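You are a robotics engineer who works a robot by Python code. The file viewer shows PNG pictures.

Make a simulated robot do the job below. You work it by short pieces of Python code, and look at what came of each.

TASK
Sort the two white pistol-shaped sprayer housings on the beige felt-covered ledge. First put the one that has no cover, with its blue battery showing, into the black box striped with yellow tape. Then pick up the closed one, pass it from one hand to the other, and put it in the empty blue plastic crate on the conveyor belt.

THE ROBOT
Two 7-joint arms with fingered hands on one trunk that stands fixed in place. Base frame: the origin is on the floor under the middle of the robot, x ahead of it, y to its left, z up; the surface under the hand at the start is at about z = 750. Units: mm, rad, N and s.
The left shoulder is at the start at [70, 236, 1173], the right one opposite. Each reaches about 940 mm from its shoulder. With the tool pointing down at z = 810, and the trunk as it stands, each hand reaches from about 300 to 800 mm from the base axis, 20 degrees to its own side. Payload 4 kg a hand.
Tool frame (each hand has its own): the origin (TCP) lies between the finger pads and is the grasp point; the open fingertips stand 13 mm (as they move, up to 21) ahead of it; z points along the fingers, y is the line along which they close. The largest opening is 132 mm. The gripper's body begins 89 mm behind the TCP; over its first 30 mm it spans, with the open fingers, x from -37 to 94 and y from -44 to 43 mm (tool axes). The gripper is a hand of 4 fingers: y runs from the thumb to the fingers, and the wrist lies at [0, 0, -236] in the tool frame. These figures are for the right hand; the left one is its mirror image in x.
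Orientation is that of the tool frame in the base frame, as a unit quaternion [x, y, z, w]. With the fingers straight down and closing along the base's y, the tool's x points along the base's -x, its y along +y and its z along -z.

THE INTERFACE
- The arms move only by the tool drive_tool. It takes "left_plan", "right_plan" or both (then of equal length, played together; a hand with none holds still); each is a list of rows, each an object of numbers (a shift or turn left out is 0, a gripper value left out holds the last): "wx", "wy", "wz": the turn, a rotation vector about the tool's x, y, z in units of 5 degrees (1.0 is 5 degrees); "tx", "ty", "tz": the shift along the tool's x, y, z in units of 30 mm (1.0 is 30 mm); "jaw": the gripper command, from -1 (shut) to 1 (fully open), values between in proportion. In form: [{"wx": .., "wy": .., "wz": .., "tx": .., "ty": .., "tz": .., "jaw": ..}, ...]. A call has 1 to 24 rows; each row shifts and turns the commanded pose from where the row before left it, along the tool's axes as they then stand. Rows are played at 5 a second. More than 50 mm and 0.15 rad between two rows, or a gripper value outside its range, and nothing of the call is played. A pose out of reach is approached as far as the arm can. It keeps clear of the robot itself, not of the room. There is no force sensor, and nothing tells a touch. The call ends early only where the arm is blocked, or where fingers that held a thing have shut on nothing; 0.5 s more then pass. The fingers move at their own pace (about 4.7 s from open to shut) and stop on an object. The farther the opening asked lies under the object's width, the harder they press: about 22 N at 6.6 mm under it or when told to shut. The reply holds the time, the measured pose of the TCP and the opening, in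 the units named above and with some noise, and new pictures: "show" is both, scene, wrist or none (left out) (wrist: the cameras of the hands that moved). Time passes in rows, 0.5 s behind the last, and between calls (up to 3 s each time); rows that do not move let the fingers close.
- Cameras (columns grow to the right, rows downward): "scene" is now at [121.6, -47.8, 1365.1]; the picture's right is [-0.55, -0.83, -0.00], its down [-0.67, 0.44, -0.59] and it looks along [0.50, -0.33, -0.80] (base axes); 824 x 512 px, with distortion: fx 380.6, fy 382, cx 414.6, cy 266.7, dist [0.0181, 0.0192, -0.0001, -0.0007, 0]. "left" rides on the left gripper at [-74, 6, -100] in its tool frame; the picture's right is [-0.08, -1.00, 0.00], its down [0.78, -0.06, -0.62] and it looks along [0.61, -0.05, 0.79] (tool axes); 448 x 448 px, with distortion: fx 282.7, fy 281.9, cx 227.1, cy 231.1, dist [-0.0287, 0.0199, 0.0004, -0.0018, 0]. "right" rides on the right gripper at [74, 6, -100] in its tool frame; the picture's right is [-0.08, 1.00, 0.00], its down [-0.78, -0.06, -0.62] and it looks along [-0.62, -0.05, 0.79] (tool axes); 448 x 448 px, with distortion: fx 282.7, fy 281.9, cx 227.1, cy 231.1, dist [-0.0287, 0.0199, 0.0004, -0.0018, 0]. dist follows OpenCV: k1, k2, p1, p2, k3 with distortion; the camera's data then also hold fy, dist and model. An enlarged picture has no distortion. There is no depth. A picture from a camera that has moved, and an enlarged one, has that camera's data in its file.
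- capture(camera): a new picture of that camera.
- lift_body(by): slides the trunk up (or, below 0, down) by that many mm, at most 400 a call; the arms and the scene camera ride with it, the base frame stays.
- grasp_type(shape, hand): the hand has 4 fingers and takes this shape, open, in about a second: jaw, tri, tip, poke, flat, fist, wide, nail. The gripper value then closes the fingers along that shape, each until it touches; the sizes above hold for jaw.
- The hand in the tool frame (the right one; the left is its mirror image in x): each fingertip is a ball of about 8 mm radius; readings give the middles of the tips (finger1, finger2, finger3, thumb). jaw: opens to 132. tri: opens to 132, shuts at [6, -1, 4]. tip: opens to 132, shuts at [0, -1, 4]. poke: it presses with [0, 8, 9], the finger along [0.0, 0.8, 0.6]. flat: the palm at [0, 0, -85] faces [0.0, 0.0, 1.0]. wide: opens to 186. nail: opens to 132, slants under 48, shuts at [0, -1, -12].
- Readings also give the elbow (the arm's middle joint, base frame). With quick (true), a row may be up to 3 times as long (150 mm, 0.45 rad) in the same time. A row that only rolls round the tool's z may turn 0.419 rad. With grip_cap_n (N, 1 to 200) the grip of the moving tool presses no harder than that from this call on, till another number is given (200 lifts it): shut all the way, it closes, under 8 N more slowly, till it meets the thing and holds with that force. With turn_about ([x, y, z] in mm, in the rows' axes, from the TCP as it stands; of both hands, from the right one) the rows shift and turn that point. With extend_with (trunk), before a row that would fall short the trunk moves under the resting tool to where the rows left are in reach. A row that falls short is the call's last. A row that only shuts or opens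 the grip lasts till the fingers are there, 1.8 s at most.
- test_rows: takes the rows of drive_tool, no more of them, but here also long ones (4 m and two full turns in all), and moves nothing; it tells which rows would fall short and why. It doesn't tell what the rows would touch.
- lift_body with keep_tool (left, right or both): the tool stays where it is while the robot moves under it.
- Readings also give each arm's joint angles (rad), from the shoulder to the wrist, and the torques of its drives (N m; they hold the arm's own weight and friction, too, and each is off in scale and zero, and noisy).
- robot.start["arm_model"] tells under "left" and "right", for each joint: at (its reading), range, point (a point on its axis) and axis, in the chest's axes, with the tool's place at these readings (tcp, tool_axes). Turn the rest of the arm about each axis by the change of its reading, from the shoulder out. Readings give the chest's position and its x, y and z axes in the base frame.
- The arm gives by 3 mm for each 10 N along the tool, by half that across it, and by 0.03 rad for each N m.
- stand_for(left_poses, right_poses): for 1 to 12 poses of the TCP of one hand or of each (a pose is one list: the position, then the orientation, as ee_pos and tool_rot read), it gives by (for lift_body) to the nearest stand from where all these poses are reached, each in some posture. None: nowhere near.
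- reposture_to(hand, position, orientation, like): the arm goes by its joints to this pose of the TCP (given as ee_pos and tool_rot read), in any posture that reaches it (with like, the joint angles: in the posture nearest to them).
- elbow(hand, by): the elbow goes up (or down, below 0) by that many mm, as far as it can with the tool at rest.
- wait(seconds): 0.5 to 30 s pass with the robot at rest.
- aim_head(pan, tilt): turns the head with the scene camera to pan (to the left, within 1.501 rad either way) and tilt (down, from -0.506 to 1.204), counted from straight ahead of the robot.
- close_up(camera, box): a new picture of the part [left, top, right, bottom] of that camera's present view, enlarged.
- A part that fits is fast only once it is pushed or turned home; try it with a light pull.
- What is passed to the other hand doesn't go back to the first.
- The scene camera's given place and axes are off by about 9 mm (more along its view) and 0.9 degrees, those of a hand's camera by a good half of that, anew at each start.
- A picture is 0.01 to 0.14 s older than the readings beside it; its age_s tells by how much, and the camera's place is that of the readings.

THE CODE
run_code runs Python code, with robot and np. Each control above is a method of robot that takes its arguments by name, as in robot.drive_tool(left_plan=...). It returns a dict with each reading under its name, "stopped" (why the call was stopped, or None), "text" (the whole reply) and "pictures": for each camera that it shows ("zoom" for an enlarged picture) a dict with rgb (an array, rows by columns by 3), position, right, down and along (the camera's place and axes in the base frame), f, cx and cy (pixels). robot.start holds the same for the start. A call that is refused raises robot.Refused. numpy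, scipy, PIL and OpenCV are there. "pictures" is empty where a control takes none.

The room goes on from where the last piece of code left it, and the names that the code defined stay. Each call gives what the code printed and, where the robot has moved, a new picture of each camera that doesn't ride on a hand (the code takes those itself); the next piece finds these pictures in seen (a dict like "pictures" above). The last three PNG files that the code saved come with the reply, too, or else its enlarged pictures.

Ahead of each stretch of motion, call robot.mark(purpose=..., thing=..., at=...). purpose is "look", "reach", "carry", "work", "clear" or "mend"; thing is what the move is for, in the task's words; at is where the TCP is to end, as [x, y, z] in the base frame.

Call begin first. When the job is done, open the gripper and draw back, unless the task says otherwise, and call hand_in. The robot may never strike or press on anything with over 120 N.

Request:
begin()

```text
The code runs in /workdir/runs/start0.
time_s: 0.0
left_ee_pos: [534.4, -37.5, 1179.7]
left_tool_rot: [0.0, 1.0, 0.001, -0.001]
left_opening: 131.6
left_shape: jaw
left_fingertips: [[-23.8, 73.5, 5.4], [0.1, 74.3, 5.0], [23.0, 74.1, 5.0], [0.2, -75.6, 3.7]]
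left_joint angles: [2.505, -0.209, -2.22, 1.061, -1.445, 1.185, -2.126]
left_joint torques: [16.96, 8.29, 3.68, -6.22, 0.11, 0.01, -0.2]
left_elbow: [284.1, 137.1, 1429.4]
right_ee_pos: [376.6, -555.7, 1145.4]
right_tool_rot: [-0.001, 1.0, 0.0, -0.001]
right_opening: 131.8
right_shape: jaw
right_fingertips: [[23.3, 74.7, 4.1], [0.0, 74.1, 5.6], [-23.0, 73.7, 4.5], [-0.5, -75.5, 3.5]]
right_joint angles: [0.045, 2.417, -0.093, 1.644, -1.463, 0.838, 0.061]
right_joint torques: [9.37, 14.4, 5.63, -5.51, -0.11, 0.05, -0.09]
right_elbow: [87.1, -470.7, 1434.1]
trunk travel left (down, up): [-653.0, 287.0]
chest position: [3.8, -2.1, 1174.1]
chest axes: [[1.0, -0.0002, -0.0027], [0.0002, 1.0, 0.0021], [0.0027, -0.0021, 1.0]]
head pan, tilt: [-0.585, 0.932]
at 0 s; pictures: scene
```

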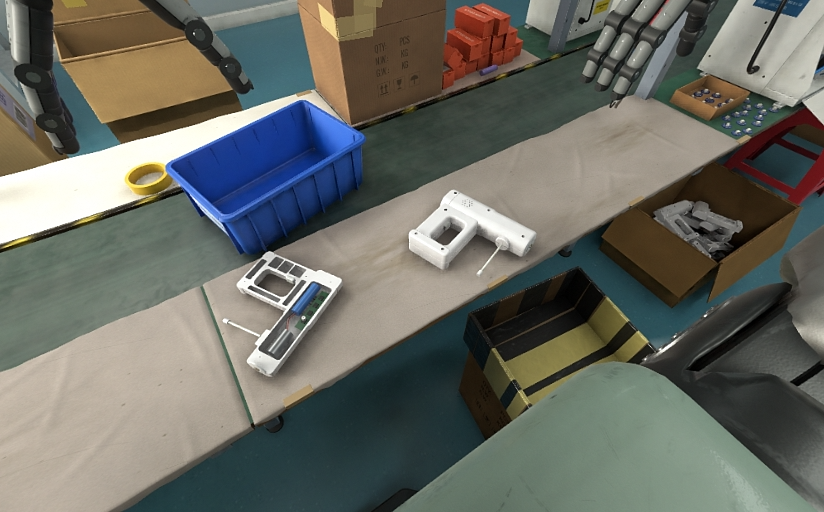

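```python
import json
from PIL import Image
s=robot.start
for k,v in s.items():
    if k not in('pictures','text'): print(k, v)
print({k:(v if k!='rgb' else v.shape) for k,v in s['pictures']['scene'].items()})
r=robot.close_up(camera='scene',box=[200,230,380,390])
print({k:(v if k!='rgb' else v.shape) for k,v in r['pictures']['zoom'].items()})
zA=r['pictures']['zoom']
zB=robot.close_up(camera='scene',box=[390,165,560,295])['pictures']['zoom']
zC=robot.close_up(camera='scene',box=[440,250,680,450])['pictures']['zoom']
```

```text
stopped None
time_s 0.0
left_ee_pos [534.4, -37.5, 1179.7]
left_tool_rot [0.0, 1.0, 0.001, -0.001]
left_opening 131.6
left_shape jaw
left_fingertips [[-23.8, 73.5, 5.4], [0.1, 74.3, 5.0], [23.0, 74.1, 5.0], [0.2, -75.6, 3.7]]
left_joint angles [2.505, -0.209, -2.22, 1.061, -1.445, 1.185, -2.126]
left_joint torques [16.96, 8.29, 3.68, -6.22, 0.11, 0.01, -0.2]
left_elbow [284.1, 137.1, 1429.4]
right_ee_pos [376.6, -555.7, 1145.4]
right_tool_rot [-0.001, 1.0, 0.0, -0.001]
right_opening 131.8
right_shape jaw
right_fingertips [[23.3, 74.7, 4.1], [0.0, 74.1, 5.6], [-23.0, 73.7, 4.5], [-0.5, -75.5, 3.5]]
right_joint angles [0.045, 2.417, -0.093, 1.644, -1.463, 0.838, 0.061]
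right_joint torques [9.37, 14.4, 5.63, -5.51, -0.11, 0.05, -0.09]
right_elbow [87.1, -470.7, 1434.1]
trunk travel left (down, up) [-653.0, 287.0]
chest position [3.8, -2.1, 1174.1]
chest axes [[1.0, -0.0002, -0.0027], [0.0002, 1.0, 0.0021], [0.0027, -0.0021, 1.0]]
head pan, tilt [-0.585, 0.932]
arm_model {'left': {'at': [2.50542, -0.20857, -2.22023, 1.06203, -1.44443, 1.18543, -2.12651], 'range': [[-1.15192, 2.96706], [-0.40143, 2.56563], [-2.56563, 2.56563], [0.03491, 2.51327], [-1.46608, 1.46608], [-2.00713, 2.00713], [-3.00197, 3.00197]], 'point': [[66.8, 164.8, 0.1], [66.8, 238.0, 0.0], [127.1, 216.6, 82.2], [280.2, 142.2, 258.7], [464.5, -70.5, 275.7], [526.4, -32.2, 246.4], [526.6, -32.3, 191.4]], 'axis': [[0.0, -1.0, 0.0021], [-0.806, 0.0013, 0.5919], [-0.5791, 0.2054, -0.789], [0.716, 0.5908, -0.3717], [-0.3159, -0.2007, -0.9273], [-0.5273, 0.8497, -0.0043], [-0.0038, 0.0027, 1.0]], 'slides': [False, False, False, False, False, False, False], 'tcp': [527.3, -32.8, 10.0], 'tool_axes': [[-1.0, 0.0002, -0.0038], [0.0002, 1.0, -0.0027], [0.0038, -0.0027, -1.0]]}, 'right': {'at': [0.0452, 2.41641, -0.0918, 1.64375, -1.46293, 0.83846, 0.06056], 'range': [[-1.15192, 2.96706], [-0.40143, 2.56563], [-2.56563, 2.56563], [0.03491, 2.51327], [-1.46608, 1.46608], [-2.00713, 2.00713], [-3.00197, 3.00197]], 'point': [[66.8, -159.8, 0.8], [66.8, -233.0, 1.0], [63.0, -302.0, 79.0], [85.6, -465.0, 260.7], [366.2, -491.6, 265.3], [370.0, -550.0, 213.0], [370.2, -550.2, 158.0]], 'axis': [[0.0, -1.0, 0.0021], [-0.9988, -0.0001, -0.048], [-0.0359, -0.6616, 0.749], [0.0599, 0.7467, 0.6625], [0.0369, -0.6649, 0.746], [0.9982, 0.0601, 0.0043], [0.0045, -0.0033, -1.0]], 'slides': [False, False, False, False, False, False, False], 'tcp': [371.0, -550.8, -23.3], 'tool_axes': [[-1.0, 0.0004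, -0.0045], [0.0004, 1.0, -0.0033], [0.0045, -0.0033, -1.0]]}}
{'position': array([ 121.6,  -47.8, 1365.1]), 'right': array([-5.517e-01, -8.340e-01, -3.000e-04]), 'down': array([-0.6711,  0.4442, -0.5936]), 'along': array([ 0.4952, -0.3273, -0.8048]), 'f': 380.6, 'cx': 414.6, 'cy': 266.7, 'fy': 382.0, 'dist': array([ 0.0181,  0.0192, -0.0001, -0.0007,  0.    ]), 'model': 'radial', 'age_s': 0.115, 'rgb': (512, 824, 3)}
{'position': array([ 121.6,  -47.8, 1365.1]), 'right': array([-5.517e-01, -8.340e-01, -3.000e-04]), 'down': array([-0.6711,  0.4442, -0.5936]), 'along': array([ 0.4952, -0.3273, -0.8048]), 'f': 1222.3, 'cx': 808.9, 'cy': 117.4, 'age_s': 0.115, 'rgb': (511, 824, 3)}
at 0 s; pictures: 002_zoom.png, 003_zoom.png, 004_zoom.png
```

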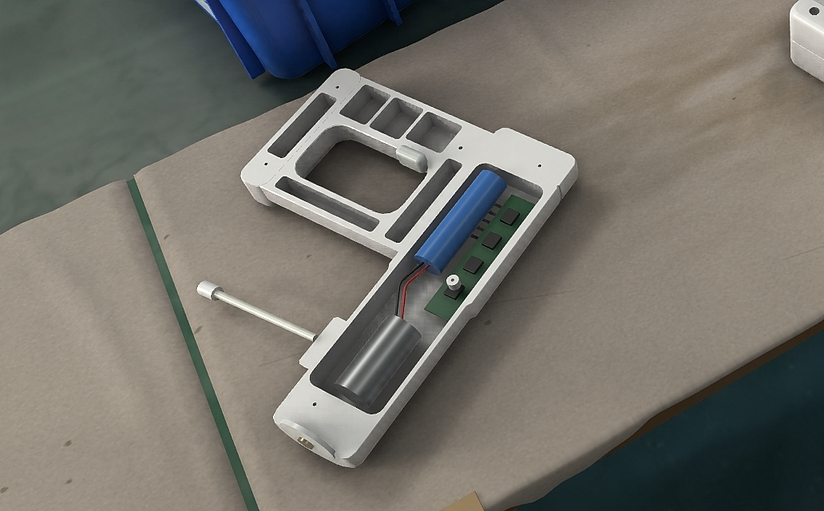

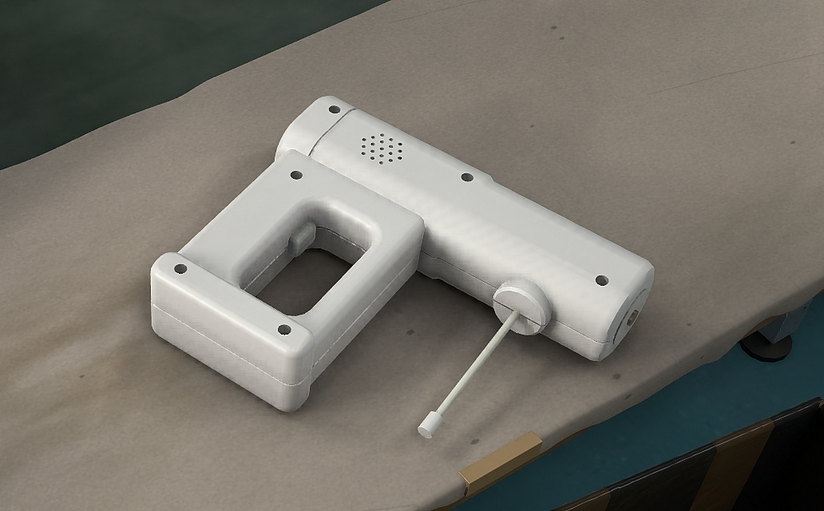

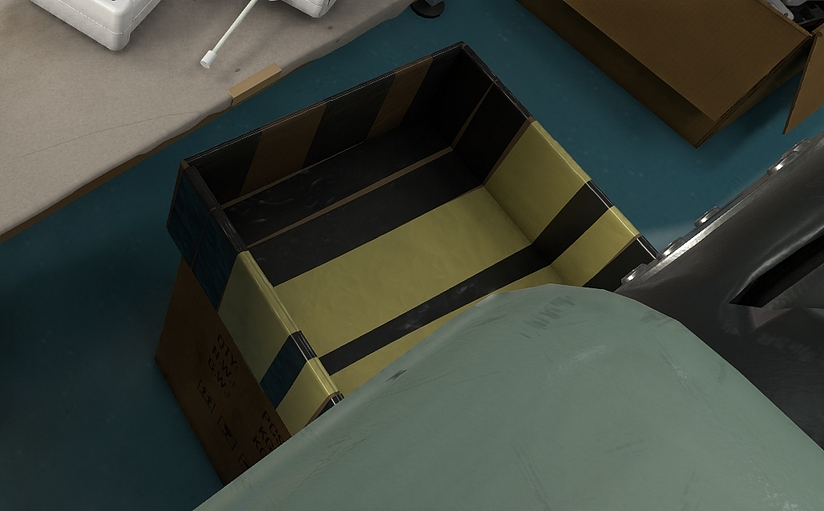

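```python
import cv2
from scipy.spatial.transform import Rotation as Rot
np.set_printoptions(precision=3,suppress=True)
def ray(p,u,v):
    fx=p['f']; fy=p.get('fy',fx)
    if 'dist' in p and p['dist'] is not None:
        K=np.array([[fx,0,p['cx']],[0,fy,p['cy']],[0,0,1.]])
        x,y=cv2.undistortPoints(np.array([[[u,v]]],float),K,np.array(p['dist'],float))[0,0]
    else: x,y=(u-p['cx'])/fx,(v-p['cy'])/fy
    d=x*np.array(p['right'])+y*np.array(p['down'])+np.array(p['along'])
    return np.array(p['position'],float),d/np.linalg.norm(d)
def onz(p,u,v,z):
    o,d=ray(p,u,v); return o+d*(z-o[2])/d[2]
def proj(p,X):
    X=np.array(X,float)-np.array(p['position'])
    c=np.array([X@p['right'],X@p['down'],X@p['along']])
    fx=p['f']; fy=p.get('fy',fx)
    K=np.array([[fx,0,p['cx']],[0,fy,p['cy']],[0,0,1.]])
    dist=np.array(p['dist'],float) if 'dist' in p else np.zeros(5)
    return cv2.projectPoints(c.reshape(1,1,3),np.zeros(3),np.zeros(3),K,dist)[0][0,0]
def tri(*obs):
    A=np.zeros((3,3));b=np.zeros(3);rs=[]
    for p,u,v in obs:
        o,d=ray(p,u,v);M=np.eye(3)-np.outer(d,d);A+=M;b+=M@o;rs.append((o,M))
    X=np.linalg.solve(A,b)
    return X,[round(float(np.linalg.norm(M@(X-o))),1) for o,M in rs]
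def save(p,name,sc=1):
    im=Image.fromarray(np.asarray(p['rgb']).astype(np.uint8))
    if sc!=1: im=im.resize((int(im.width*sc),int(im.height*sc)),Image.LANCZOS)
    im.save(name)
S0=robot.capture(camera='scene')['pictures']['scene']
L0=robot.capture(camera='left')['pictures']['left']
R0=robot.capture(camera='right')['pictures']['right']
save(S0,'s0.png',2);save(L0,'l0.png',2);save(R0,'r0.png',2)
for p in(L0,R0): print({k:(v if k!='rgb' else v.shape) for k,v in p.items()})
```

```text
{'position': array([ 608.8,  -31.2, 1279.9]), 'right': array([ 0.078, -0.997, -0.003]), 'down': array([-0.784, -0.063,  0.618]), 'along': array([-0.616, -0.046, -0.786]), 'f': 282.7, 'cx': 227.1, 'cy': 231.1, 'fy': 281.9, 'dist': array([-0.029,  0.02 ,  0.   , -0.002,  0.   ]), 'model': 'radial', 'age_s': 0.123, 'rgb': (448, 448, 3)}
{'position': array([ 303.2, -550. , 1245.3]), 'right': array([0.079, 0.997, 0.002]), 'down': array([ 0.786, -0.063,  0.615]), 'along': array([ 0.613, -0.047, -0.789]), 'f': 282.7, 'cx': 227.1, 'cy': 231.1, 'fy': 281.9, 'dist': array([-0.029,  0.02 ,  0.   , -0.002,  0.   ]), 'model': 'radial', 'age_s': 0.111, 'rgb': (448, 448, 3)}
at 0 s; pictures: s0.png, l0.png, r0.png
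```

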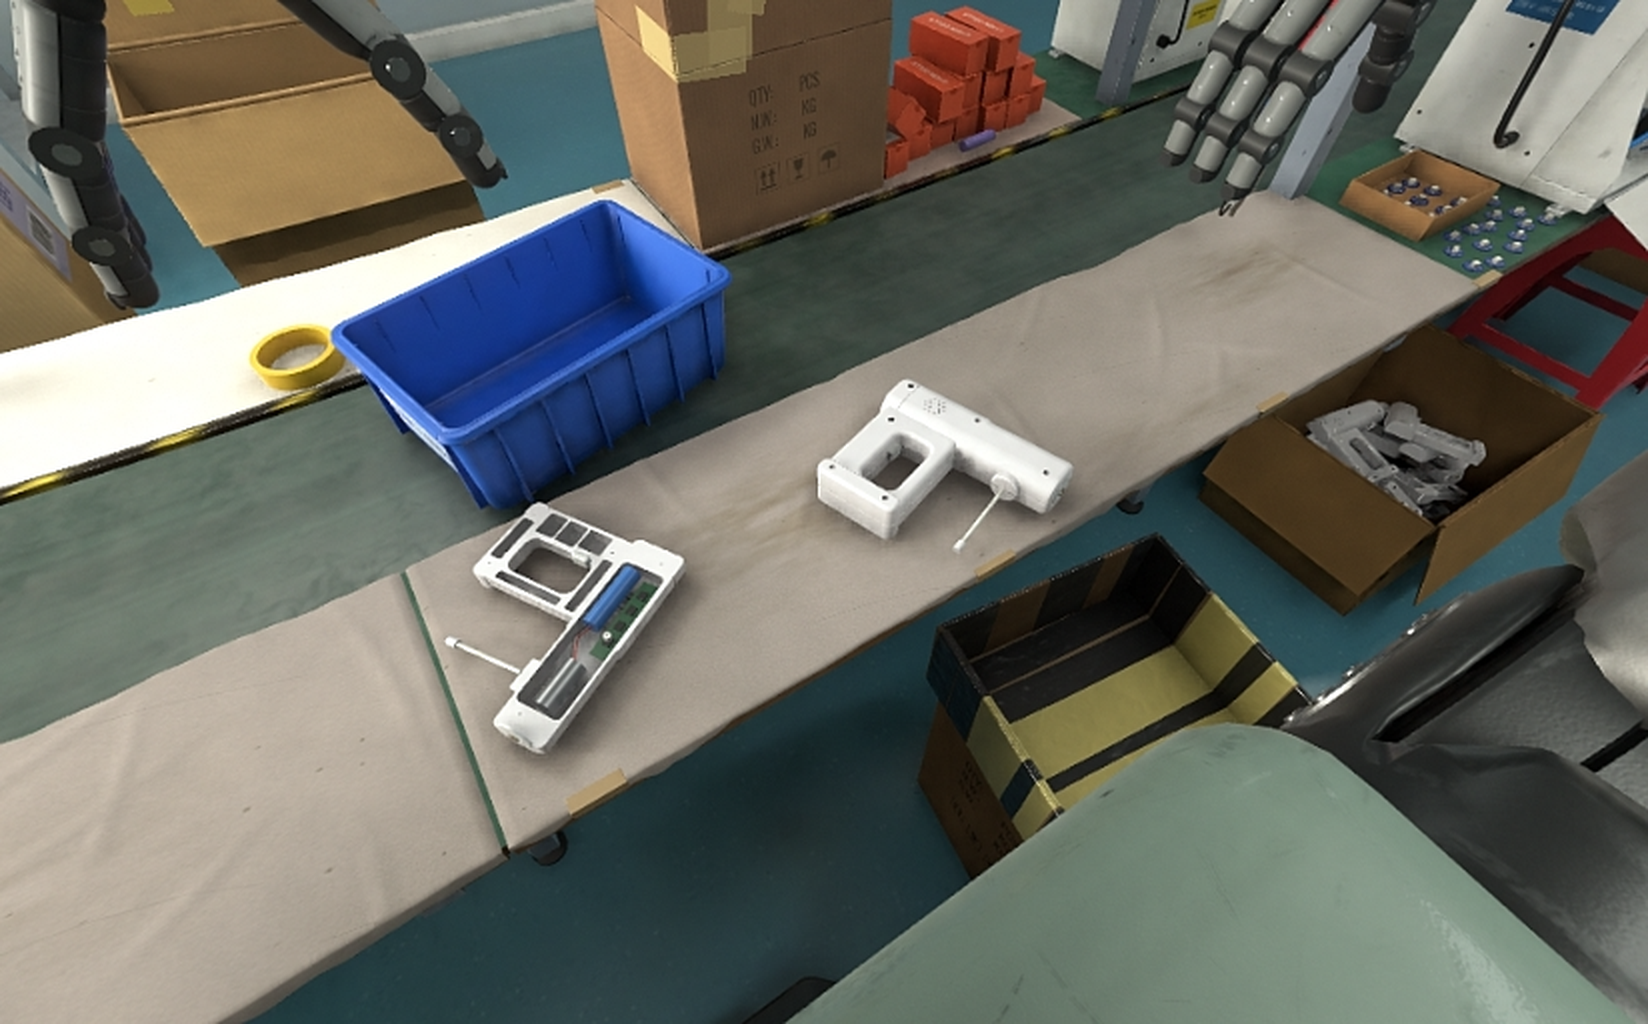

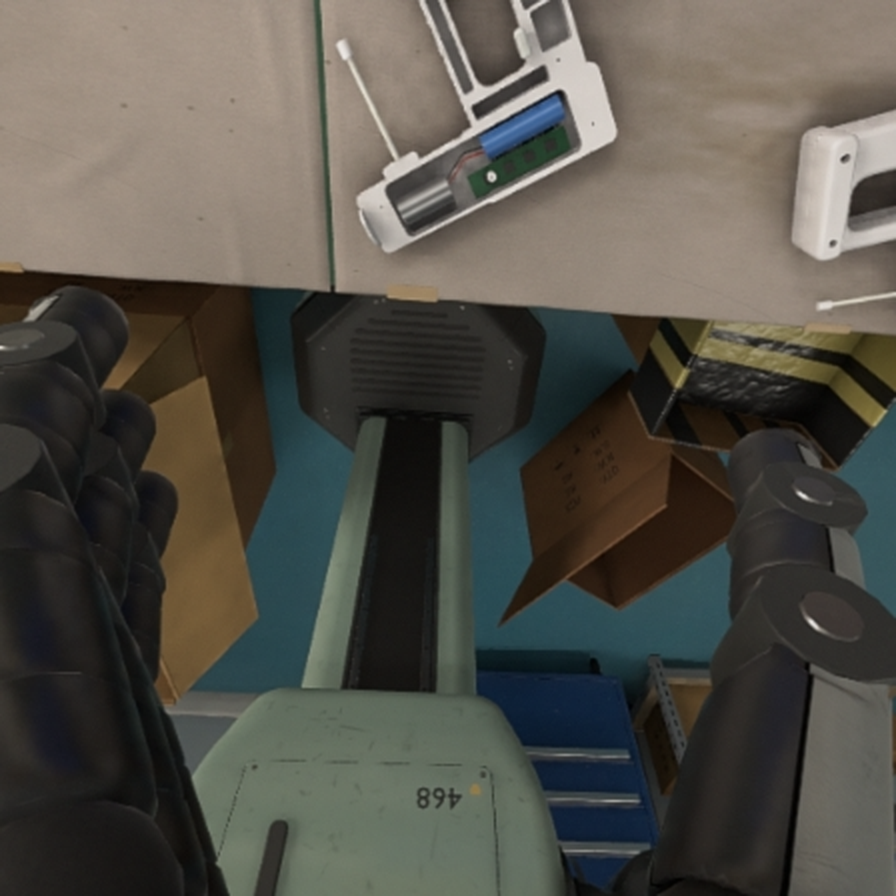

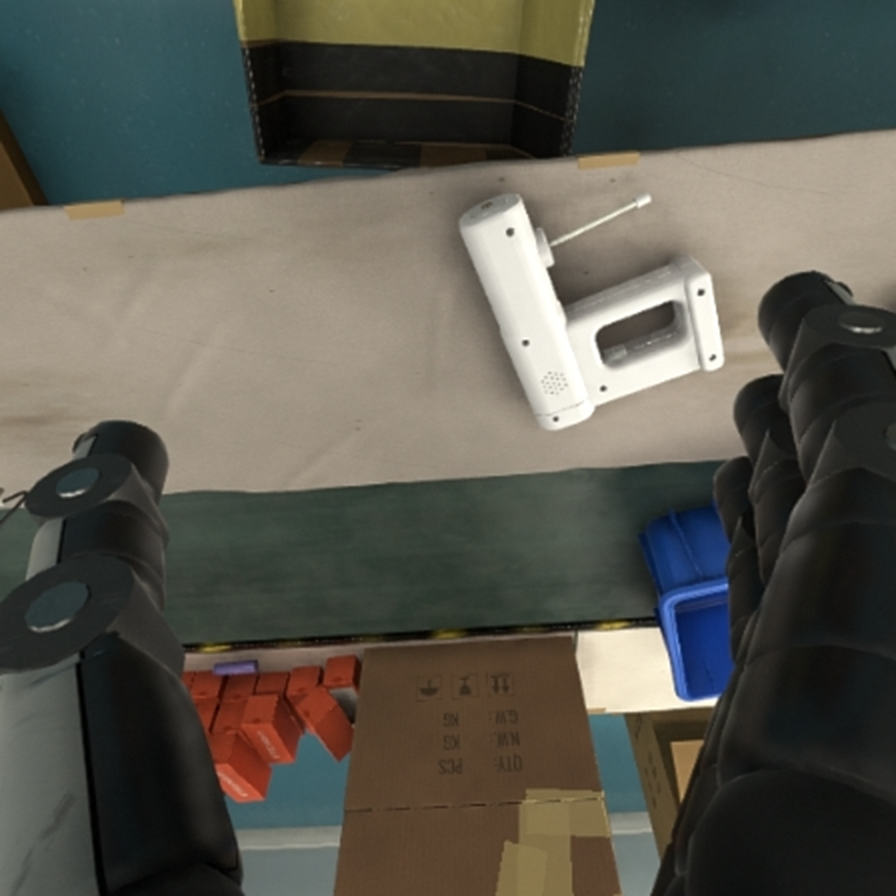

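```python
zLA=robot.close_up(camera='left',box=[160,0,320,160])['pictures']['zoom']
zRB=robot.close_up(camera='right',box=[220,80,370,230])['pictures']['zoom']
zLC=robot.close_up(camera='left',box=[288,100,448,260])['pictures']['zoom']
for p in (zLA,zRB,zLC): print(p['rgb'].shape)
```

```text
(448, 448, 3)
(448, 448, 3)
(448, 448, 3)
at 0 s; pictures: 008_zoom.png, 009_zoom.png, 010_zoom.png
```

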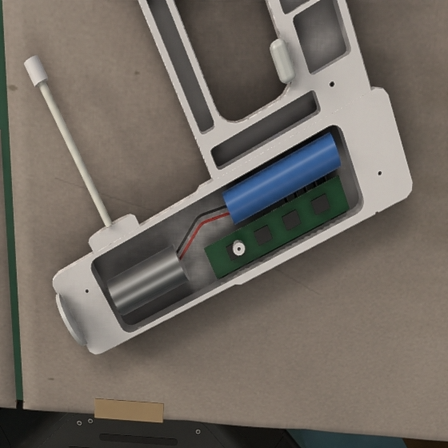

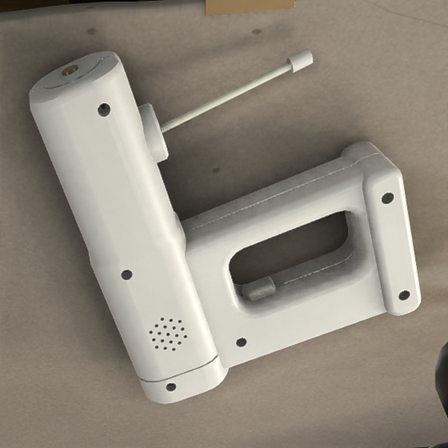

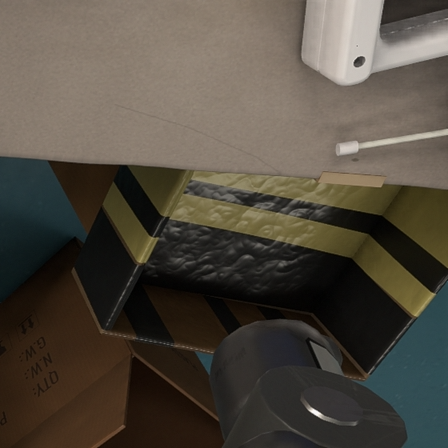

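```python
print('A')
for n,a,b in [('hole front',(314.5,404),(87,291)),('hole rear',(539.5,166),(380,173)),('hole handle',(460,148),(332,84)),('post',(453,280),(239,248)),('tube end',(207,290),(36,69))]:
    print(n,tri((zA,*a),(zLA,*b)))
print('B')
for n,a,b in [('front',(601.5,280.5),(104,109)),('mid',(467,177),(126,274.5)),('rear',(334.5,109),(171,387)),('handle',(296,175),(241.5,342)),('foot rear',(180.5,268.5),(404,295.5)),('foot front',(285,329),(387,198)),('tube end',(431,424),(301,61)),('nozzle',(633,319),(70,70)),('spot',(410,331.5),(216,170)),('spot2',(474.5,441.5),(257,32)),('spot3',(616,376.5),(33,34))]:
    print(n,tri((zB,*a),(zRB,*b)))
print('3cams',tri((zB,285,329),(zRB,387,198),(zLC,359,61.5)),tri((zRB,387,198),(zLC,359,61.5)),tri((zB,285,329),(zLC,359,61.5)))
print('3cams tube',tri((zB,431,424),(zRB,301,61),(zLC,347,148)),tri((zRB,301,61),(zLC,347,148)))
print('box')
print('far right rim',tri((zC,463,43),(R0,261/2,163/2)))
print('far right stripe',tri((zC,533,120),(R0,243/2,42/2)))
print('far left stripe',tri((zC,243,252),(R0,583/2,66/2)))
print('left stripes',tri((zC,335,396),(zLC,141,263)),tri((zC,312,360),(zLC,155,237)),tri((zC,296,332),(zLC,166,216)))
print('right stripes',tri((zC,638,236),(zLC,416,314)),tri((zC,612,206),(zLC,435,292)))
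print('floor stripe',tri((zC,484,185),(R0,282/2,38/2)),tri((zC,553,266),(zLC,351,258)),tri((zC,533,243),(zLC,369,234)))
```

```text
A
hole front (array([478.457,  23.473, 764.595]), [1.4, 1.4])
hole rear (array([ 554.26 , -143.046,  758.787]), [3.1, 3.1])
hole handle (array([ 593.331, -108.184,  757.685]), [2.5, 2.5])
post (array([509.256, -67.356, 760.795]), [2.2, 2.2])
tube end (array([587.163,  52.45 , 749.527]), [1.0, 1.0])
B
front (array([ 432.777, -515.828,  773.453]), [5.2, 5.2])
mid (array([ 528.48 , -504.45 ,  777.232]), [6.4, 6.4])
rear (array([ 609.799, -475.025,  780.803]), [7.0, 7.0])
handle (array([ 583.528, -429.528,  774.554]), [6.3, 6.3])
foot rear (array([ 554.908, -334.565,  782.086]), [5.3, 5.3])
foot front (array([ 492.559, -356.07 ,  780.979]), [4.8, 4.8])
tube end (array([ 425.561, -402.256,  740.544]), [4.6, 4.6])
nozzle (array([ 417.837, -532.501,  745.994]), [5.5, 5.5])
spot (array([ 489.475, -442.458,  723.386]), [5.2, 5.2])
spot2 (array([ 412.631, -423.983,  722.774]), [4.4, 4.4])
spot3 (array([ 418.339, -550.227,  675.173]), [0.9, 0.9])
3cams (array([ 488.759, -358.12 ,  789.069]), [7.3, 5.1, 4.8]) (array([ 490.124, -359.929,  796.012]), [1.4, 1.4]) (array([ 486.429, -359.307,  786.006]), [5.5, 5.5])
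3cams tube (array([ 421.998, -403.843,  751.089]), [7.8, 5.4, 5.6]) (array([ 424.037, -405.51 ,  759.378]), [1.6, 1.6])
box
far right rim (array([ 408.773, -792.492,  488.85 ]), [6.8, 6.8])
far right stripe (array([ 295.131, -777.1  ,  489.116]), [3.4, 3.4])
far left stripe (array([ 342.702, -415.075,  516.235]), [3.8, 3.8])
left stripes (array([ 195.103, -397.504,  530.469]), [7.4, 7.4]) (array([ 228.198, -401.974,  530.951]), [7.4, 7.4]) (array([ 253.814, -405.978,  531.482]), [6.4, 6.4])
right stripes (array([ 148.339, -744.615,  519.646]), [9.1, 9.1]) (array([ 181.578, -746.607,  523.636]), [8.6, 8.6])
floor stripe (array([ 293.102, -765.235,  362.822]), [4.5, 4.5]) (array([ 175.551, -698.752,  445.7  ]), [3.4, 3.4]) (array([ 204.386, -710.717,  435.516]), [4.7, 4.7])
at 0 s; pictures: none, as the robot has not moved
```

```python
zD=robot.close_up(camera='scene',box=[150,90,390,270])['pictures']['zoom']
zRD=robot.close_up(camera='right',box=[280,240,400,360])['pictures']['zoom']
zRC=robot.close_up(camera='right',box=[110,0,330,130])['pictures']['zoom']
```

```text
at 0 s; pictures: 011_zoom.png, 012_zoom.png, 013_zoom.png
```

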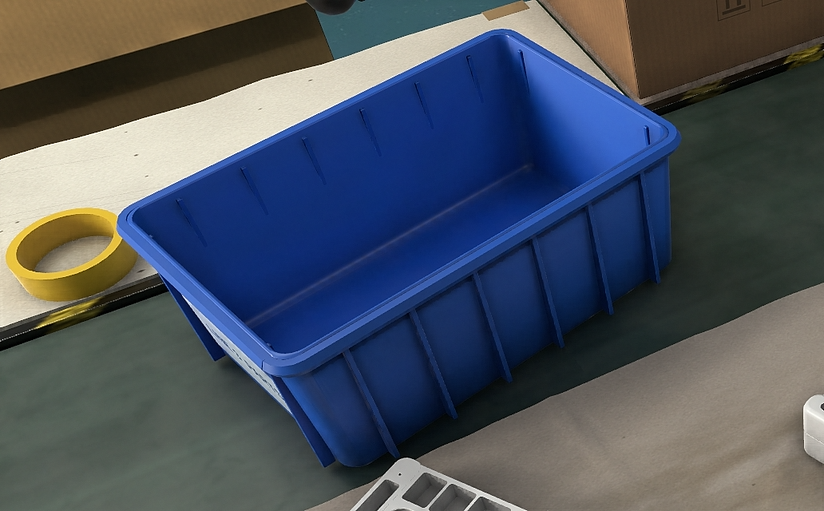

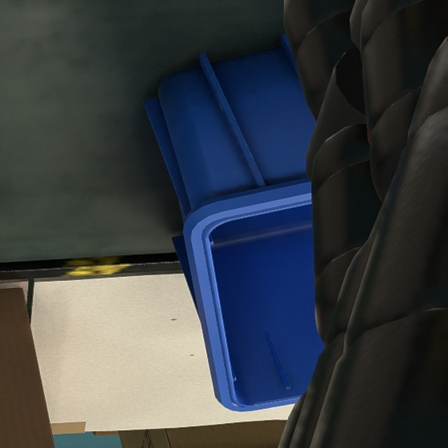

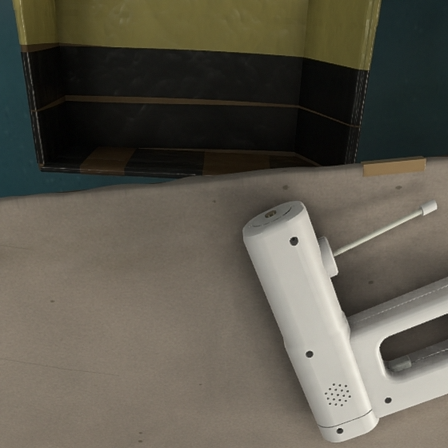

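```python
from PIL import ImageDraw
def pose(r,h):
    return np.array(r[h+'_ee_pos'],float),Rot.from_quat(r[h+'_tool_rot']).as_matrix()
def tips(r,h):
    p,R=pose(r,h); return [p+R@np.array(t) for t in r[h+'_fingertips']]
def overlay(p,pts,name,sc=1,rad=None):
    im=Image.fromarray(np.asarray(p['rgb']).astype(np.uint8)); im=im.resize((int(im.width*sc),int(im.height*sc)),Image.LANCZOS)
    d=ImageDraw.Draw(im)
    for X in pts:
        u,v=(proj(p,X)+0.5)*sc-0.5
        r=3 if rad is None else rad*p['f']*sc/((np.array(X)-p['position'])@p['along'])
        d.ellipse([u-r,v-r,u+r,v+r],outline=(255,0,0))
    im.save(name)
zF1=robot.close_up(camera='scene',box=[10,20,270,180])['pictures']['zoom']
zF2=robot.close_up(camera='scene',box=[560,0,740,120])['pictures']['zoom']
overlay(zF1,tips(s,'left'),'f1.png',1.5,8);overlay(zF2,tips(s,'right'),'f2.png',1.5,8)
overlay(R0,tips(s,'right'),'f3.png',2,8)
print(tri((zD,657,283),(zRD,203,54)),tri((zD,643,177),(zRD,262,185)),tri((zD,468,57),(zRD,289,388)),tri((zD,647,127),(zRD,211,241)),tri((zD,521,51),(zRD,235,379)))
```

```text
(array([ 792.708, -320.156,  727.527]), [6.0, 6.0]) (array([ 788.937, -321.079,  841.229]), [7.9, 7.9]) (array([ 995.557, -267.671,  853.421]), [6.3, 6.3]) (array([ 827.213, -347.419,  852.085]), [6.4, 6.4]) (array([ 977.559, -308.15 ,  854.855]), [6.6, 6.6])
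at 0 s; pictures: f1.png, f2.png, f3.png
```

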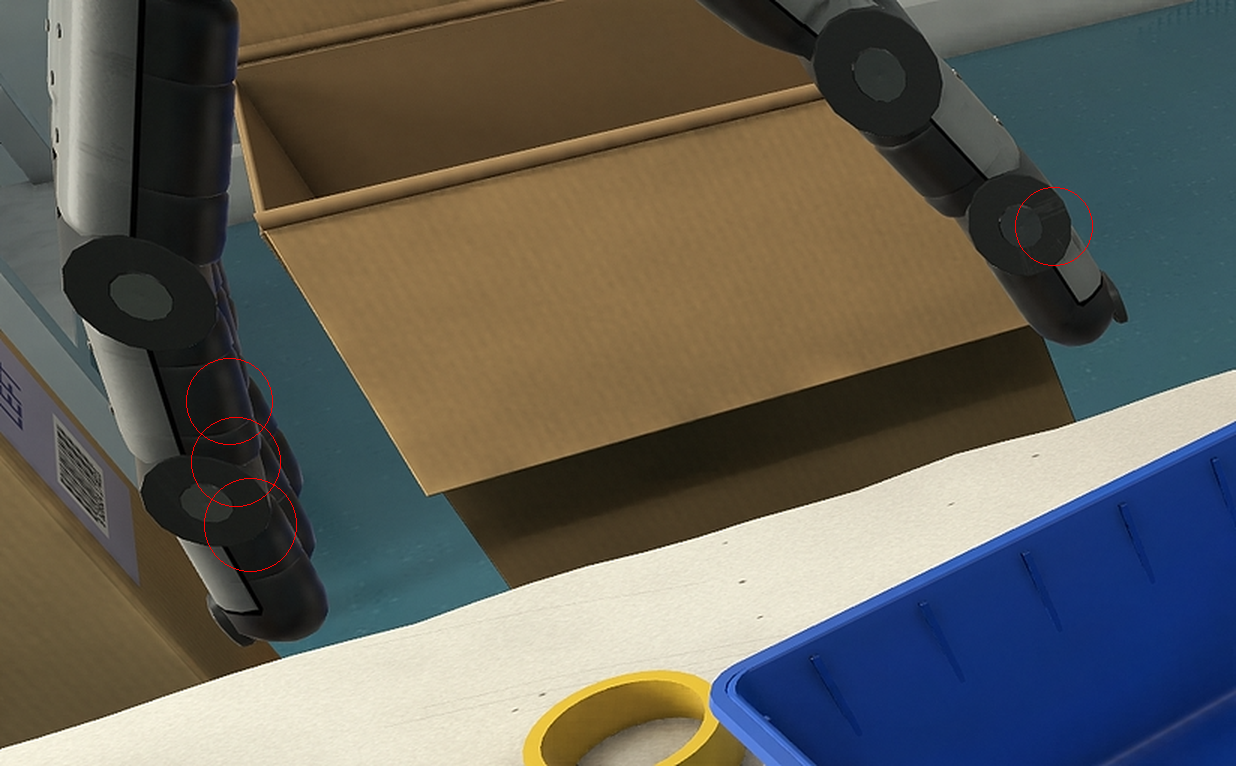

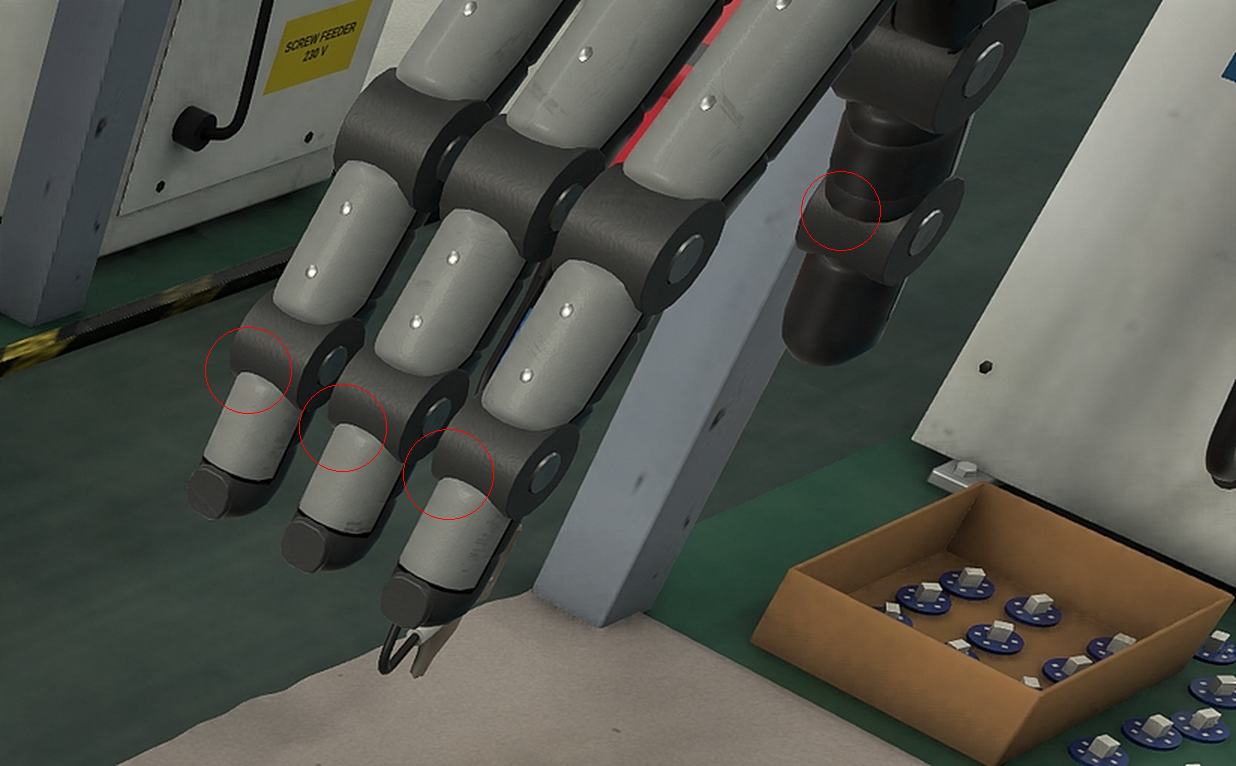

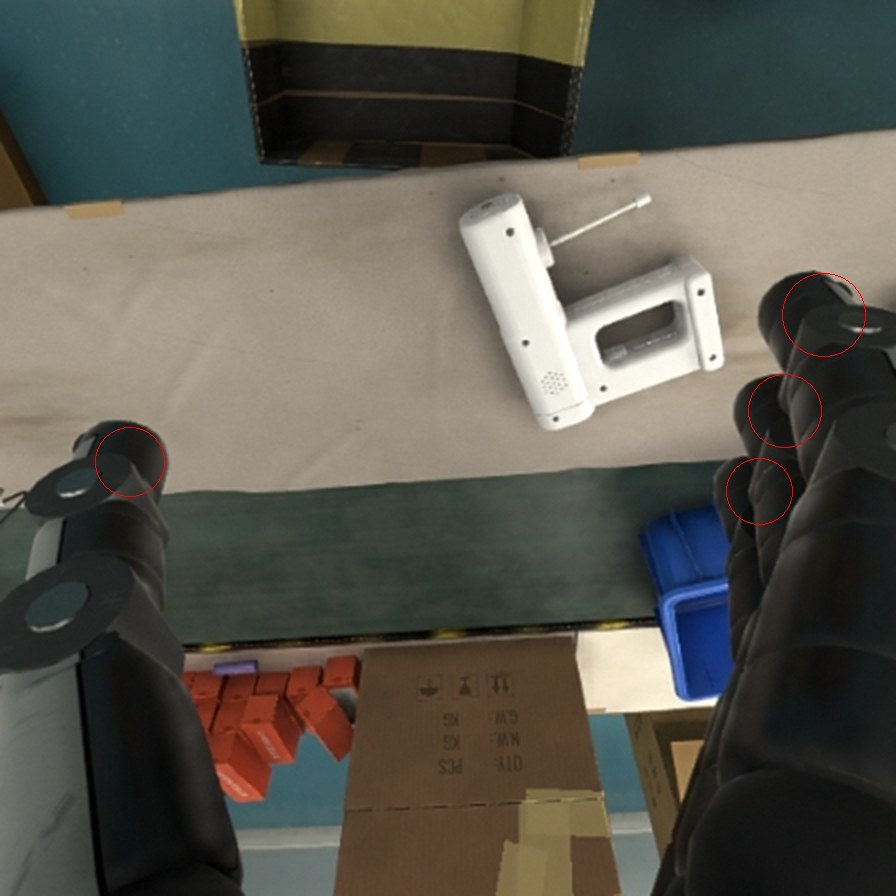

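```python
from scipy.optimize import least_squares
for p in (S0,zA,zB,zC,zD,zF1,zF2): p['cam']='scene'
for p in (L0,zLA,zLC): p['cam']='left'
for p in (R0,zRB,zRC,zRD): p['cam']='right'
CAL={c:np.zeros(6) for c in('scene','left','right')}
def nrm(p,u,v):
    fx=p['f']; fy=p.get('fy',fx)
    if p.get('dist') is not None:
        K=np.array([[fx,0,p['cx']],[0,fy,p['cy']],[0,0,1.]])
        return cv2.undistortPoints(np.array([[[u,v]]],float),K,np.array(p['dist'],float))[0,0]
    return np.array([(u-p['cx'])/fx,(v-p['cy'])/fy])
def campose(p,cal=None):
    c=(cal or CAL)[p['cam']]
    R=np.column_stack([p['right'],p['down'],p['along']])
    return np.array(p['position'])+R@c[:3], R@Rot.from_rotvec(c[3:]).as_matrix()
def C(p):
    o,R=campose(p); q=dict(p); q.update(position=o,right=R[:,0],down=R[:,1],along=R[:,2]); return q
OBS={};KNOWN=[]
def add(n,*obs): OBS.setdefault(n,[]).extend(obs)
for n,a,b in [('A front',(314.5,404),(87,291)),('A rear',(539.5,166),(380,173)),('A handle',(460,148),(332,84)),('A post',(453,280),(239,248)),('A tube',(207,290),(36,69))]: add(n,(zA,*a),(zLA,*b))
for n,a,b in [('B front',(601.5,280.5),(104,109)),('B mid',(467,177),(126,274.5)),('B rear',(334.5,109),(171,387)),('B handle',(296,175),(241.5,342)),('B foot rear',(180.5,268.5),(404,295.5)),('B foot front',(285,329),(387,198)),('B tube',(431,424),(301,61)),('B nozzle',(633,319),(70,70)),('spot',(410,331.5),(216,170)),('spot2',(474.5,441.5),(257,32))]: add(n,(zB,*a),(zRB,*b))
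add('B foot front',(zLC,359,61.5));add('B tube',(zLC,347,148));add('B foot rear',(L0,845.5/2-.25,158/2-.25))
add('spot3',(zB,616,376.5),(zRC,285.5,187.5))
add('spot4',(zA,198,329),(zLA,51,73))
add('rib bot',(zD,657,283),(zRD,203,54));add('cr1',(zD,468,57),(zRD,289,388));add('cr2',(zD,647,127),(zRD,211,241));add('cr3',(zD,521,51),(zRD,235,379))
add('box FR',(zC,463,43),(zRC,40,170));add('box Rs',(zC,533,120),(zRC,20,46));add('box Ls',(zC,243,252),(zRC,368,70))
add('box L1',(zC,335,396),(zLC,141,263));add('box L2',(zC,312,360),(zLC,155,237));add('box L3',(zC,296,332),(zLC,166,216))
add('box R1',(zC,638,236),(zLC,416,314));add('box R2',(zC,612,206),(zLC,435,292))
tl=tips(s,'left');tr=tips(s,'right')
print(tl,tr)
# left finger nearest the camera (small base x), thumb
KNOWN+= [(zF1,282/1.5,596/1.5,tl[2]),(zF1,1072/1.5,306/1.5,tl[3])]
KNOWN+= [(zF2,432/1.5,582/1.5,tr[0]),(zF2,328/1.5,530/1.5,tr[1]),(zF2,235/1.5,477/1.5,tr[2]),(zF2,832/1.5,322/1.5,tr[3])]
KNOWN+= [(R0,122/2,465/2,tr[3]),(R0,810/2,318/2,tr[0]),(L0,770/2,473/2,tl[3]),(L0,78/2,333/2,tl[0])]
FLAT=[(['A front','A rear','A handle'],1.0),(['spot','spot2','spot3','spot4'],1.5),(['B foot rear','B foot front'],1.5)]
ZPR={'spot':(750,8)}
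def BA(verbose=True):
    names=list(OBS); cams=list(CAL)
    X0=np.array([tri(*[(C(p),u,v) for p,u,v in OBS[n]])[0] for n in names])
    ob=[(i,p,nrm(p,u,v)) for i,n in enumerate(names) for p,u,v in OBS[n]]
    kn=[(p,nrm(p,u,v),X) for p,u,v,X in KNOWN]
    def f(x):
        cal={c:x[6*i:6*i+6] for i,c in enumerate(cams)}; X=x[18:].reshape(-1,3); r=[];cache={}
        def cp(p):
            if id(p) not in cache: cache[id(p)]=campose(p,cal)
            return cache[id(p)]
        for i,p,n in ob:
            o,R=cp(p); c=R.T@(X[i]-o); r+=list((c[:2]/c[2]-n)/0.0018)
        for p,n,Y in kn:
            o,R=cp(p); c=R.T@(Y-o); r+=list((c[:2]/c[2]-n)*c[2]/2.5)
        for c in cams:
            k=1 if c=='scene' else .55
            r+=list(cal[c][:3]/(np.array([5,5,8])*k))+list(cal[c][3:]/(0.012*k))
        for g,sd in FLAT:
            z=np.array([X[names.index(n),2] for n in g]); r+=list((z-z.mean())/sd)
        for n,(z,sd) in ZPR.items(): r.append((X[names.index(n),2]-z)/sd)
        return np.array(r)
    x0=np.r_[np.concatenate([CAL[c] for c in cams]),X0.ravel()]
    sc=np.r_[np.tile([1,1,1,.002,.002,.002],3),np.ones(X0.size)]
    res=least_squares(f,x0,x_scale=sc,loss='soft_l1',f_scale=2)
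    for i,c in enumerate(cams): CAL[c]=res.x[6*i:6*i+6]
    P={n:res.x[18+3*i:21+3*i] for i,n in enumerate(names)}
    if verbose:
        print('cost',res.cost)
        for c in cams: print(c,CAL[c][:3],np.degrees(CAL[c][3:]))
        for n in names: print(n,P[n].round(1),tri(*[(C(p),u,v) for p,u,v in OBS[n]])[1])
        for p,u,v,X in KNOWN:
            o,d=ray(C(p),u,v); print(p['cam'],((X-o)-d*((X-o)@d)).round(1),end='; ')
    return P
P=BA()
```

```text
[array([ 558.189,   36.011, 1174.399]), array([ 534.29 ,   36.81 , 1174.849]), array([ 511.39 ,   36.61 , 1174.894]), array([ 534.192, -113.092, 1175.849])] [array([ 353.142, -481.047, 1141.347]), array([ 376.441, -481.6  , 1139.8  ]), array([ 399.444, -481.954, 1140.854]), array([ 377.244, -631.199, 1141.899])]
cost 49.94974475440277
scene [ 0.109 -8.774 -3.782] [ 0.644 -0.011 -0.428]
left [ 2.403 -1.178 -1.849] [ 0.055  0.042 -0.159]
right [ 1.198  0.001 -2.61 ] [-0.29  -0.105  0.273]
A front [484.3  18.7 776.7] [0.4, 0.4]
A rear [ 559.1 -144.5  776.2] [0.4, 0.4]
A handle [ 596.9 -109.9  776.2] [0.6, 0.6]
A post [514.9 -70.7 775.7] [0.4, 0.4]
A tube [590.3  47.1 766.2] [0.4, 0.4]
B front [ 432.8 -514.9  797.9] [0.2, 0.2]
B mid [ 527.2 -504.2  799.3] [0.0, 0.0]
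B rear [ 608.6 -475.8  800.3] [0.1, 0.1]
B handle [ 582.8 -431.3  793.7] [0.1, 0.1]
B foot rear [ 555.7 -337.7  798.4] [0.7, 0.3, 0.6]
B foot front [ 493.3 -359.4  798.8] [0.6, 0.3, 0.4]
B tube [ 427.3 -405.   761.9] [0.1, 0.1, 0.1]
B nozzle [ 418.4 -530.8  772.5] [0.4, 0.4]
spot [ 489.7 -444.   745.3] [0.3, 0.3]
spot2 [ 414.5 -426.2  745.1] [0.1, 0.1]
spot3 [ 406.5 -516.9  745. ] [0.0, 0.0]
spot4 [587.7  46.2 743.5] [9.7, 9.7]
rib bot [ 793.  -323.3  743.5] [0.4, 0.4]
cr1 [1000.8 -269.6  864.8] [0.1, 0.1]
cr2 [ 829.5 -349.6  864.8] [0.4, 0.4]
cr3 [ 982.6 -310.1  866.4] [0.0, 0.0]
box FR [ 408.3 -775.9  538. ] [1.4, 1.4]
box Rs [ 299.4 -763.2  536.3] [0.6, 0.6]
box Ls [ 347.1 -418.2  546.2] [0.3, 0.3]
box L1 [ 205.8 -400.5  543.5] [0.9, 0.9]
box L2 [ 238.7 -404.6  544.7] [0.8, 0.8]
box L3 [ 264.2 -408.1  546. ] [0.2, 0.2]
box R1 [ 160.7 -744.5  534.5] [0.2, 0.2]
box R2 [ 193.6 -745.9  538.9] [0.3, 0.3]
scene [0.3 0.  0.5]; scene [ 0.6 -0.9  1.5]; scene [-0.4 -0.7  0.9]; scene [-0.8 -0.7  0.4]; scene [-0.4 -0.9  1.2]; scene [1.5 0.2 1. ]; right [-0.1  1.9 -1.6]; right [-0.9  0.  -0.4]; left [ 0.8  1.4 -1.7]; left [ 1.9 -1.8 -2.2];
at 0 s; pictures: none, as the robot has not moved
```

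```python
del OBS['spot4']; FLAT[1]=(['spot','spot2','spot3'],1.5)
P=BA()
def topdown(p,z,xr,yr,sc,name,grid=50):
    q=C(p)
    xs=np.arange(xr[1],xr[0],-1/sc); ys=np.arange(yr[1],yr[0],-1/sc)
    Y,X=np.meshgrid(ys,xs); W=np.stack([X,Y,np.full_like(X,z)],-1)-q['position']
    c=np.stack([W@q['right'],W@q['down'],W@q['along']],-1)
    x=c[...,0]/c[...,2];y=c[...,1]/c[...,2]
    if q.get('dist') is not None:
        k1,k2,p1,p2,k3=q['dist'];r2=x*x+y*y;d=1+k1*r2+k2*r2*r2
        x,y=x*d+2*p1*x*y+p2*(r2+2*x*x),y*d+p1*(r2+2*y*y)+2*p2*x*y
    im=cv2.remap(np.asarray(q['rgb']).astype(np.uint8),(x*q['f']+q['cx']).astype('f4'),(y*q.get('fy',q['f'])+q['cy']).astype('f4'),cv2.INTER_CUBIC)
    im=Image.fromarray(im);d=ImageDraw.Draw(im,'RGBA')
    for gx in range(int(np.ceil(xr[0]/grid))*grid,xr[1],grid):
        v=(xr[1]-gx)*sc;d.line([0,v,im.width,v],fill=(255,0,0,90));d.text((2,v),'x%d'%gx,fill=(255,255,0))
    for gy in range(int(np.ceil(yr[0]/grid))*grid,yr[1],grid):
        u=(yr[1]-gy)*sc;d.line([u,0,u,im.height],fill=(255,0,0,90));d.text((u,2),'y%d'%gy,fill=(255,255,0))
    im.save(name)
topdown(zA,776,(420,740),(-220,100),3,'tA.png',20)
topdown(zLA,776,(420,740),(-220,100),3,'tA2.png',20)
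topdown(zRB,773,(370,670),(-600,-300),3,'tB.png',20)
print('crate rim',[onz(C(zD),*uv,870).round() for uv in[(118,218),(500,27),(682,134),(275,368)]])
print('crate inner rim',[onz(C(zD),*uv,870).round() for uv in[(133,215),(500,40),(662,131),(277,353)]])
print('crate floor',[onz(C(zD),*uv,748).round() for uv in[(250,322),(528,166)]])
print('box rim',[onz(C(zC),*uv,542).round() for uv in[(183,162),(463,43),(655,257),(335,396)]],[onz(C(zLC),*uv,542).round() for uv in[(104,331),(365,377)]])
print('ledge edge',[onz(C(S0),u/2,v/2,745).round() for u,v in[(250,1015),(507,850),(760,705),(980,572),(1270,405),(405,572),(700,437),(1000,305)]])
```

```text
cost 8.12121001363029
scene [ 2.212 -9.325 -4.266] [ 0.575 -0.129 -0.587]
left [ 1.586 -2.019 -0.756] [0.044 0.083 0.159]
right [ 1.28   0.095 -2.385] [-0.211  0.004  0.317]
A front [484.2  18.3 774.9] [0.0, 0.0]
A rear [ 558.7 -145.3  774.8] [0.1, 0.1]
A handle [ 596.6 -110.8  774.8] [0.0, 0.0]
A post [514.6 -71.3 774. ] [0.1, 0.1]
A tube [590.5  46.6 763.5] [0.4, 0.4]
B front [ 431.9 -514.   799.7] [0.2, 0.2]
B mid [ 526.1 -503.2  800.6] [0.1, 0.1]
B rear [ 607.4 -474.8  801.2] [0.0, 0.0]
B handle [ 581.7 -430.5  794.8] [0.1, 0.1]
B foot rear [ 554.6 -337.4  799.8] [0.4, 0.2, 0.3]
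B foot front [ 492.3 -359.   800.3] [0.4, 0.2, 0.3]
B tube [ 426.3 -404.4  763.6] [0.2, 0.1, 0.2]
B nozzle [ 417.5 -529.7  774.5] [0.4, 0.4]
spot [ 488.2 -443.2  747.9] [0.2, 0.2]
spot2 [ 413.4 -425.6  747.9] [0.0, 0.0]
spot3 [ 405.5 -515.8  747.8] [0.0, 0.0]
rib bot [ 791.8 -322.2  743.9] [0.4, 0.4]
cr1 [1000.7 -268.2  864.2] [0.0, 0.0]
cr2 [ 828.8 -348.5  864.8] [0.4, 0.4]
cr3 [ 982.4 -308.8  865.8] [0.0, 0.0]
box FR [ 407.2 -772.7  542.1] [1.1, 1.1]
box Rs [ 298.9 -760.1  540.9] [0.6, 0.6]
box Ls [ 346.1 -417.3  549.5] [0.6, 0.6]
box L1 [ 205.  -400.8  544.9] [0.6, 0.6]
box L2 [ 237.9 -404.8  546.1] [0.6, 0.6]
box L3 [ 263.3 -408.3  547.4] [0.3, 0.3]
box R1 [ 160.9 -740.3  540.9] [0.1, 0.1]
box R2 [ 193.6 -741.7  545.3] [0.3, 0.3]
scene [0.4 0.1 0.8]; scene [ 0.7 -0.5  1.6]; scene [-0.3 -0.4  0.4]; scene [-0.7 -0.4 -0. ]; scene [-0.3 -0.7  0.8]; scene [1.1 0.2 0.6]; right [-0.2  1.5 -1.3]; right [-0.8 -0.2 -0.5]; left [ 0.9  0.4 -1. ]; left [ 1.1 -1.7 -1.7]; crate rim [array([928.,  25., 870.]), array([1020., -307.,  870.]), array([ 800., -364.,  870.]), array([719., -27., 870.])]
crate inner rim [array([926.,  15., 870.]), array([1001., -299.,  870.]), array([ 811., -353.,  870.]), array([732., -32., 870.])]
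crate floor [array([926., -18., 748.]), array([ 996., -295.,  748.])]
box rim [array([ 452., -433.,  542.]), array([ 406., -773.,  542.]), array([ 139., -735.,  542.]), array([ 205., -401.,  542.])] [array([ 111., -389.,  542.]), array([  67., -727.,  542.])]
ledge edge [array([390., 244., 745.]), array([398.,  67., 745.]), array([ 395., -158.,  745.]), array([ 399., -412.,  745.]), array([ 398., -851.,  745.]), array([707.,  65., 745.]), array([ 716., -263.,  745.]), array([ 716., -710.,  745.])]
at 0 s; pictures: tA.png, tA2.png, tB.png
```

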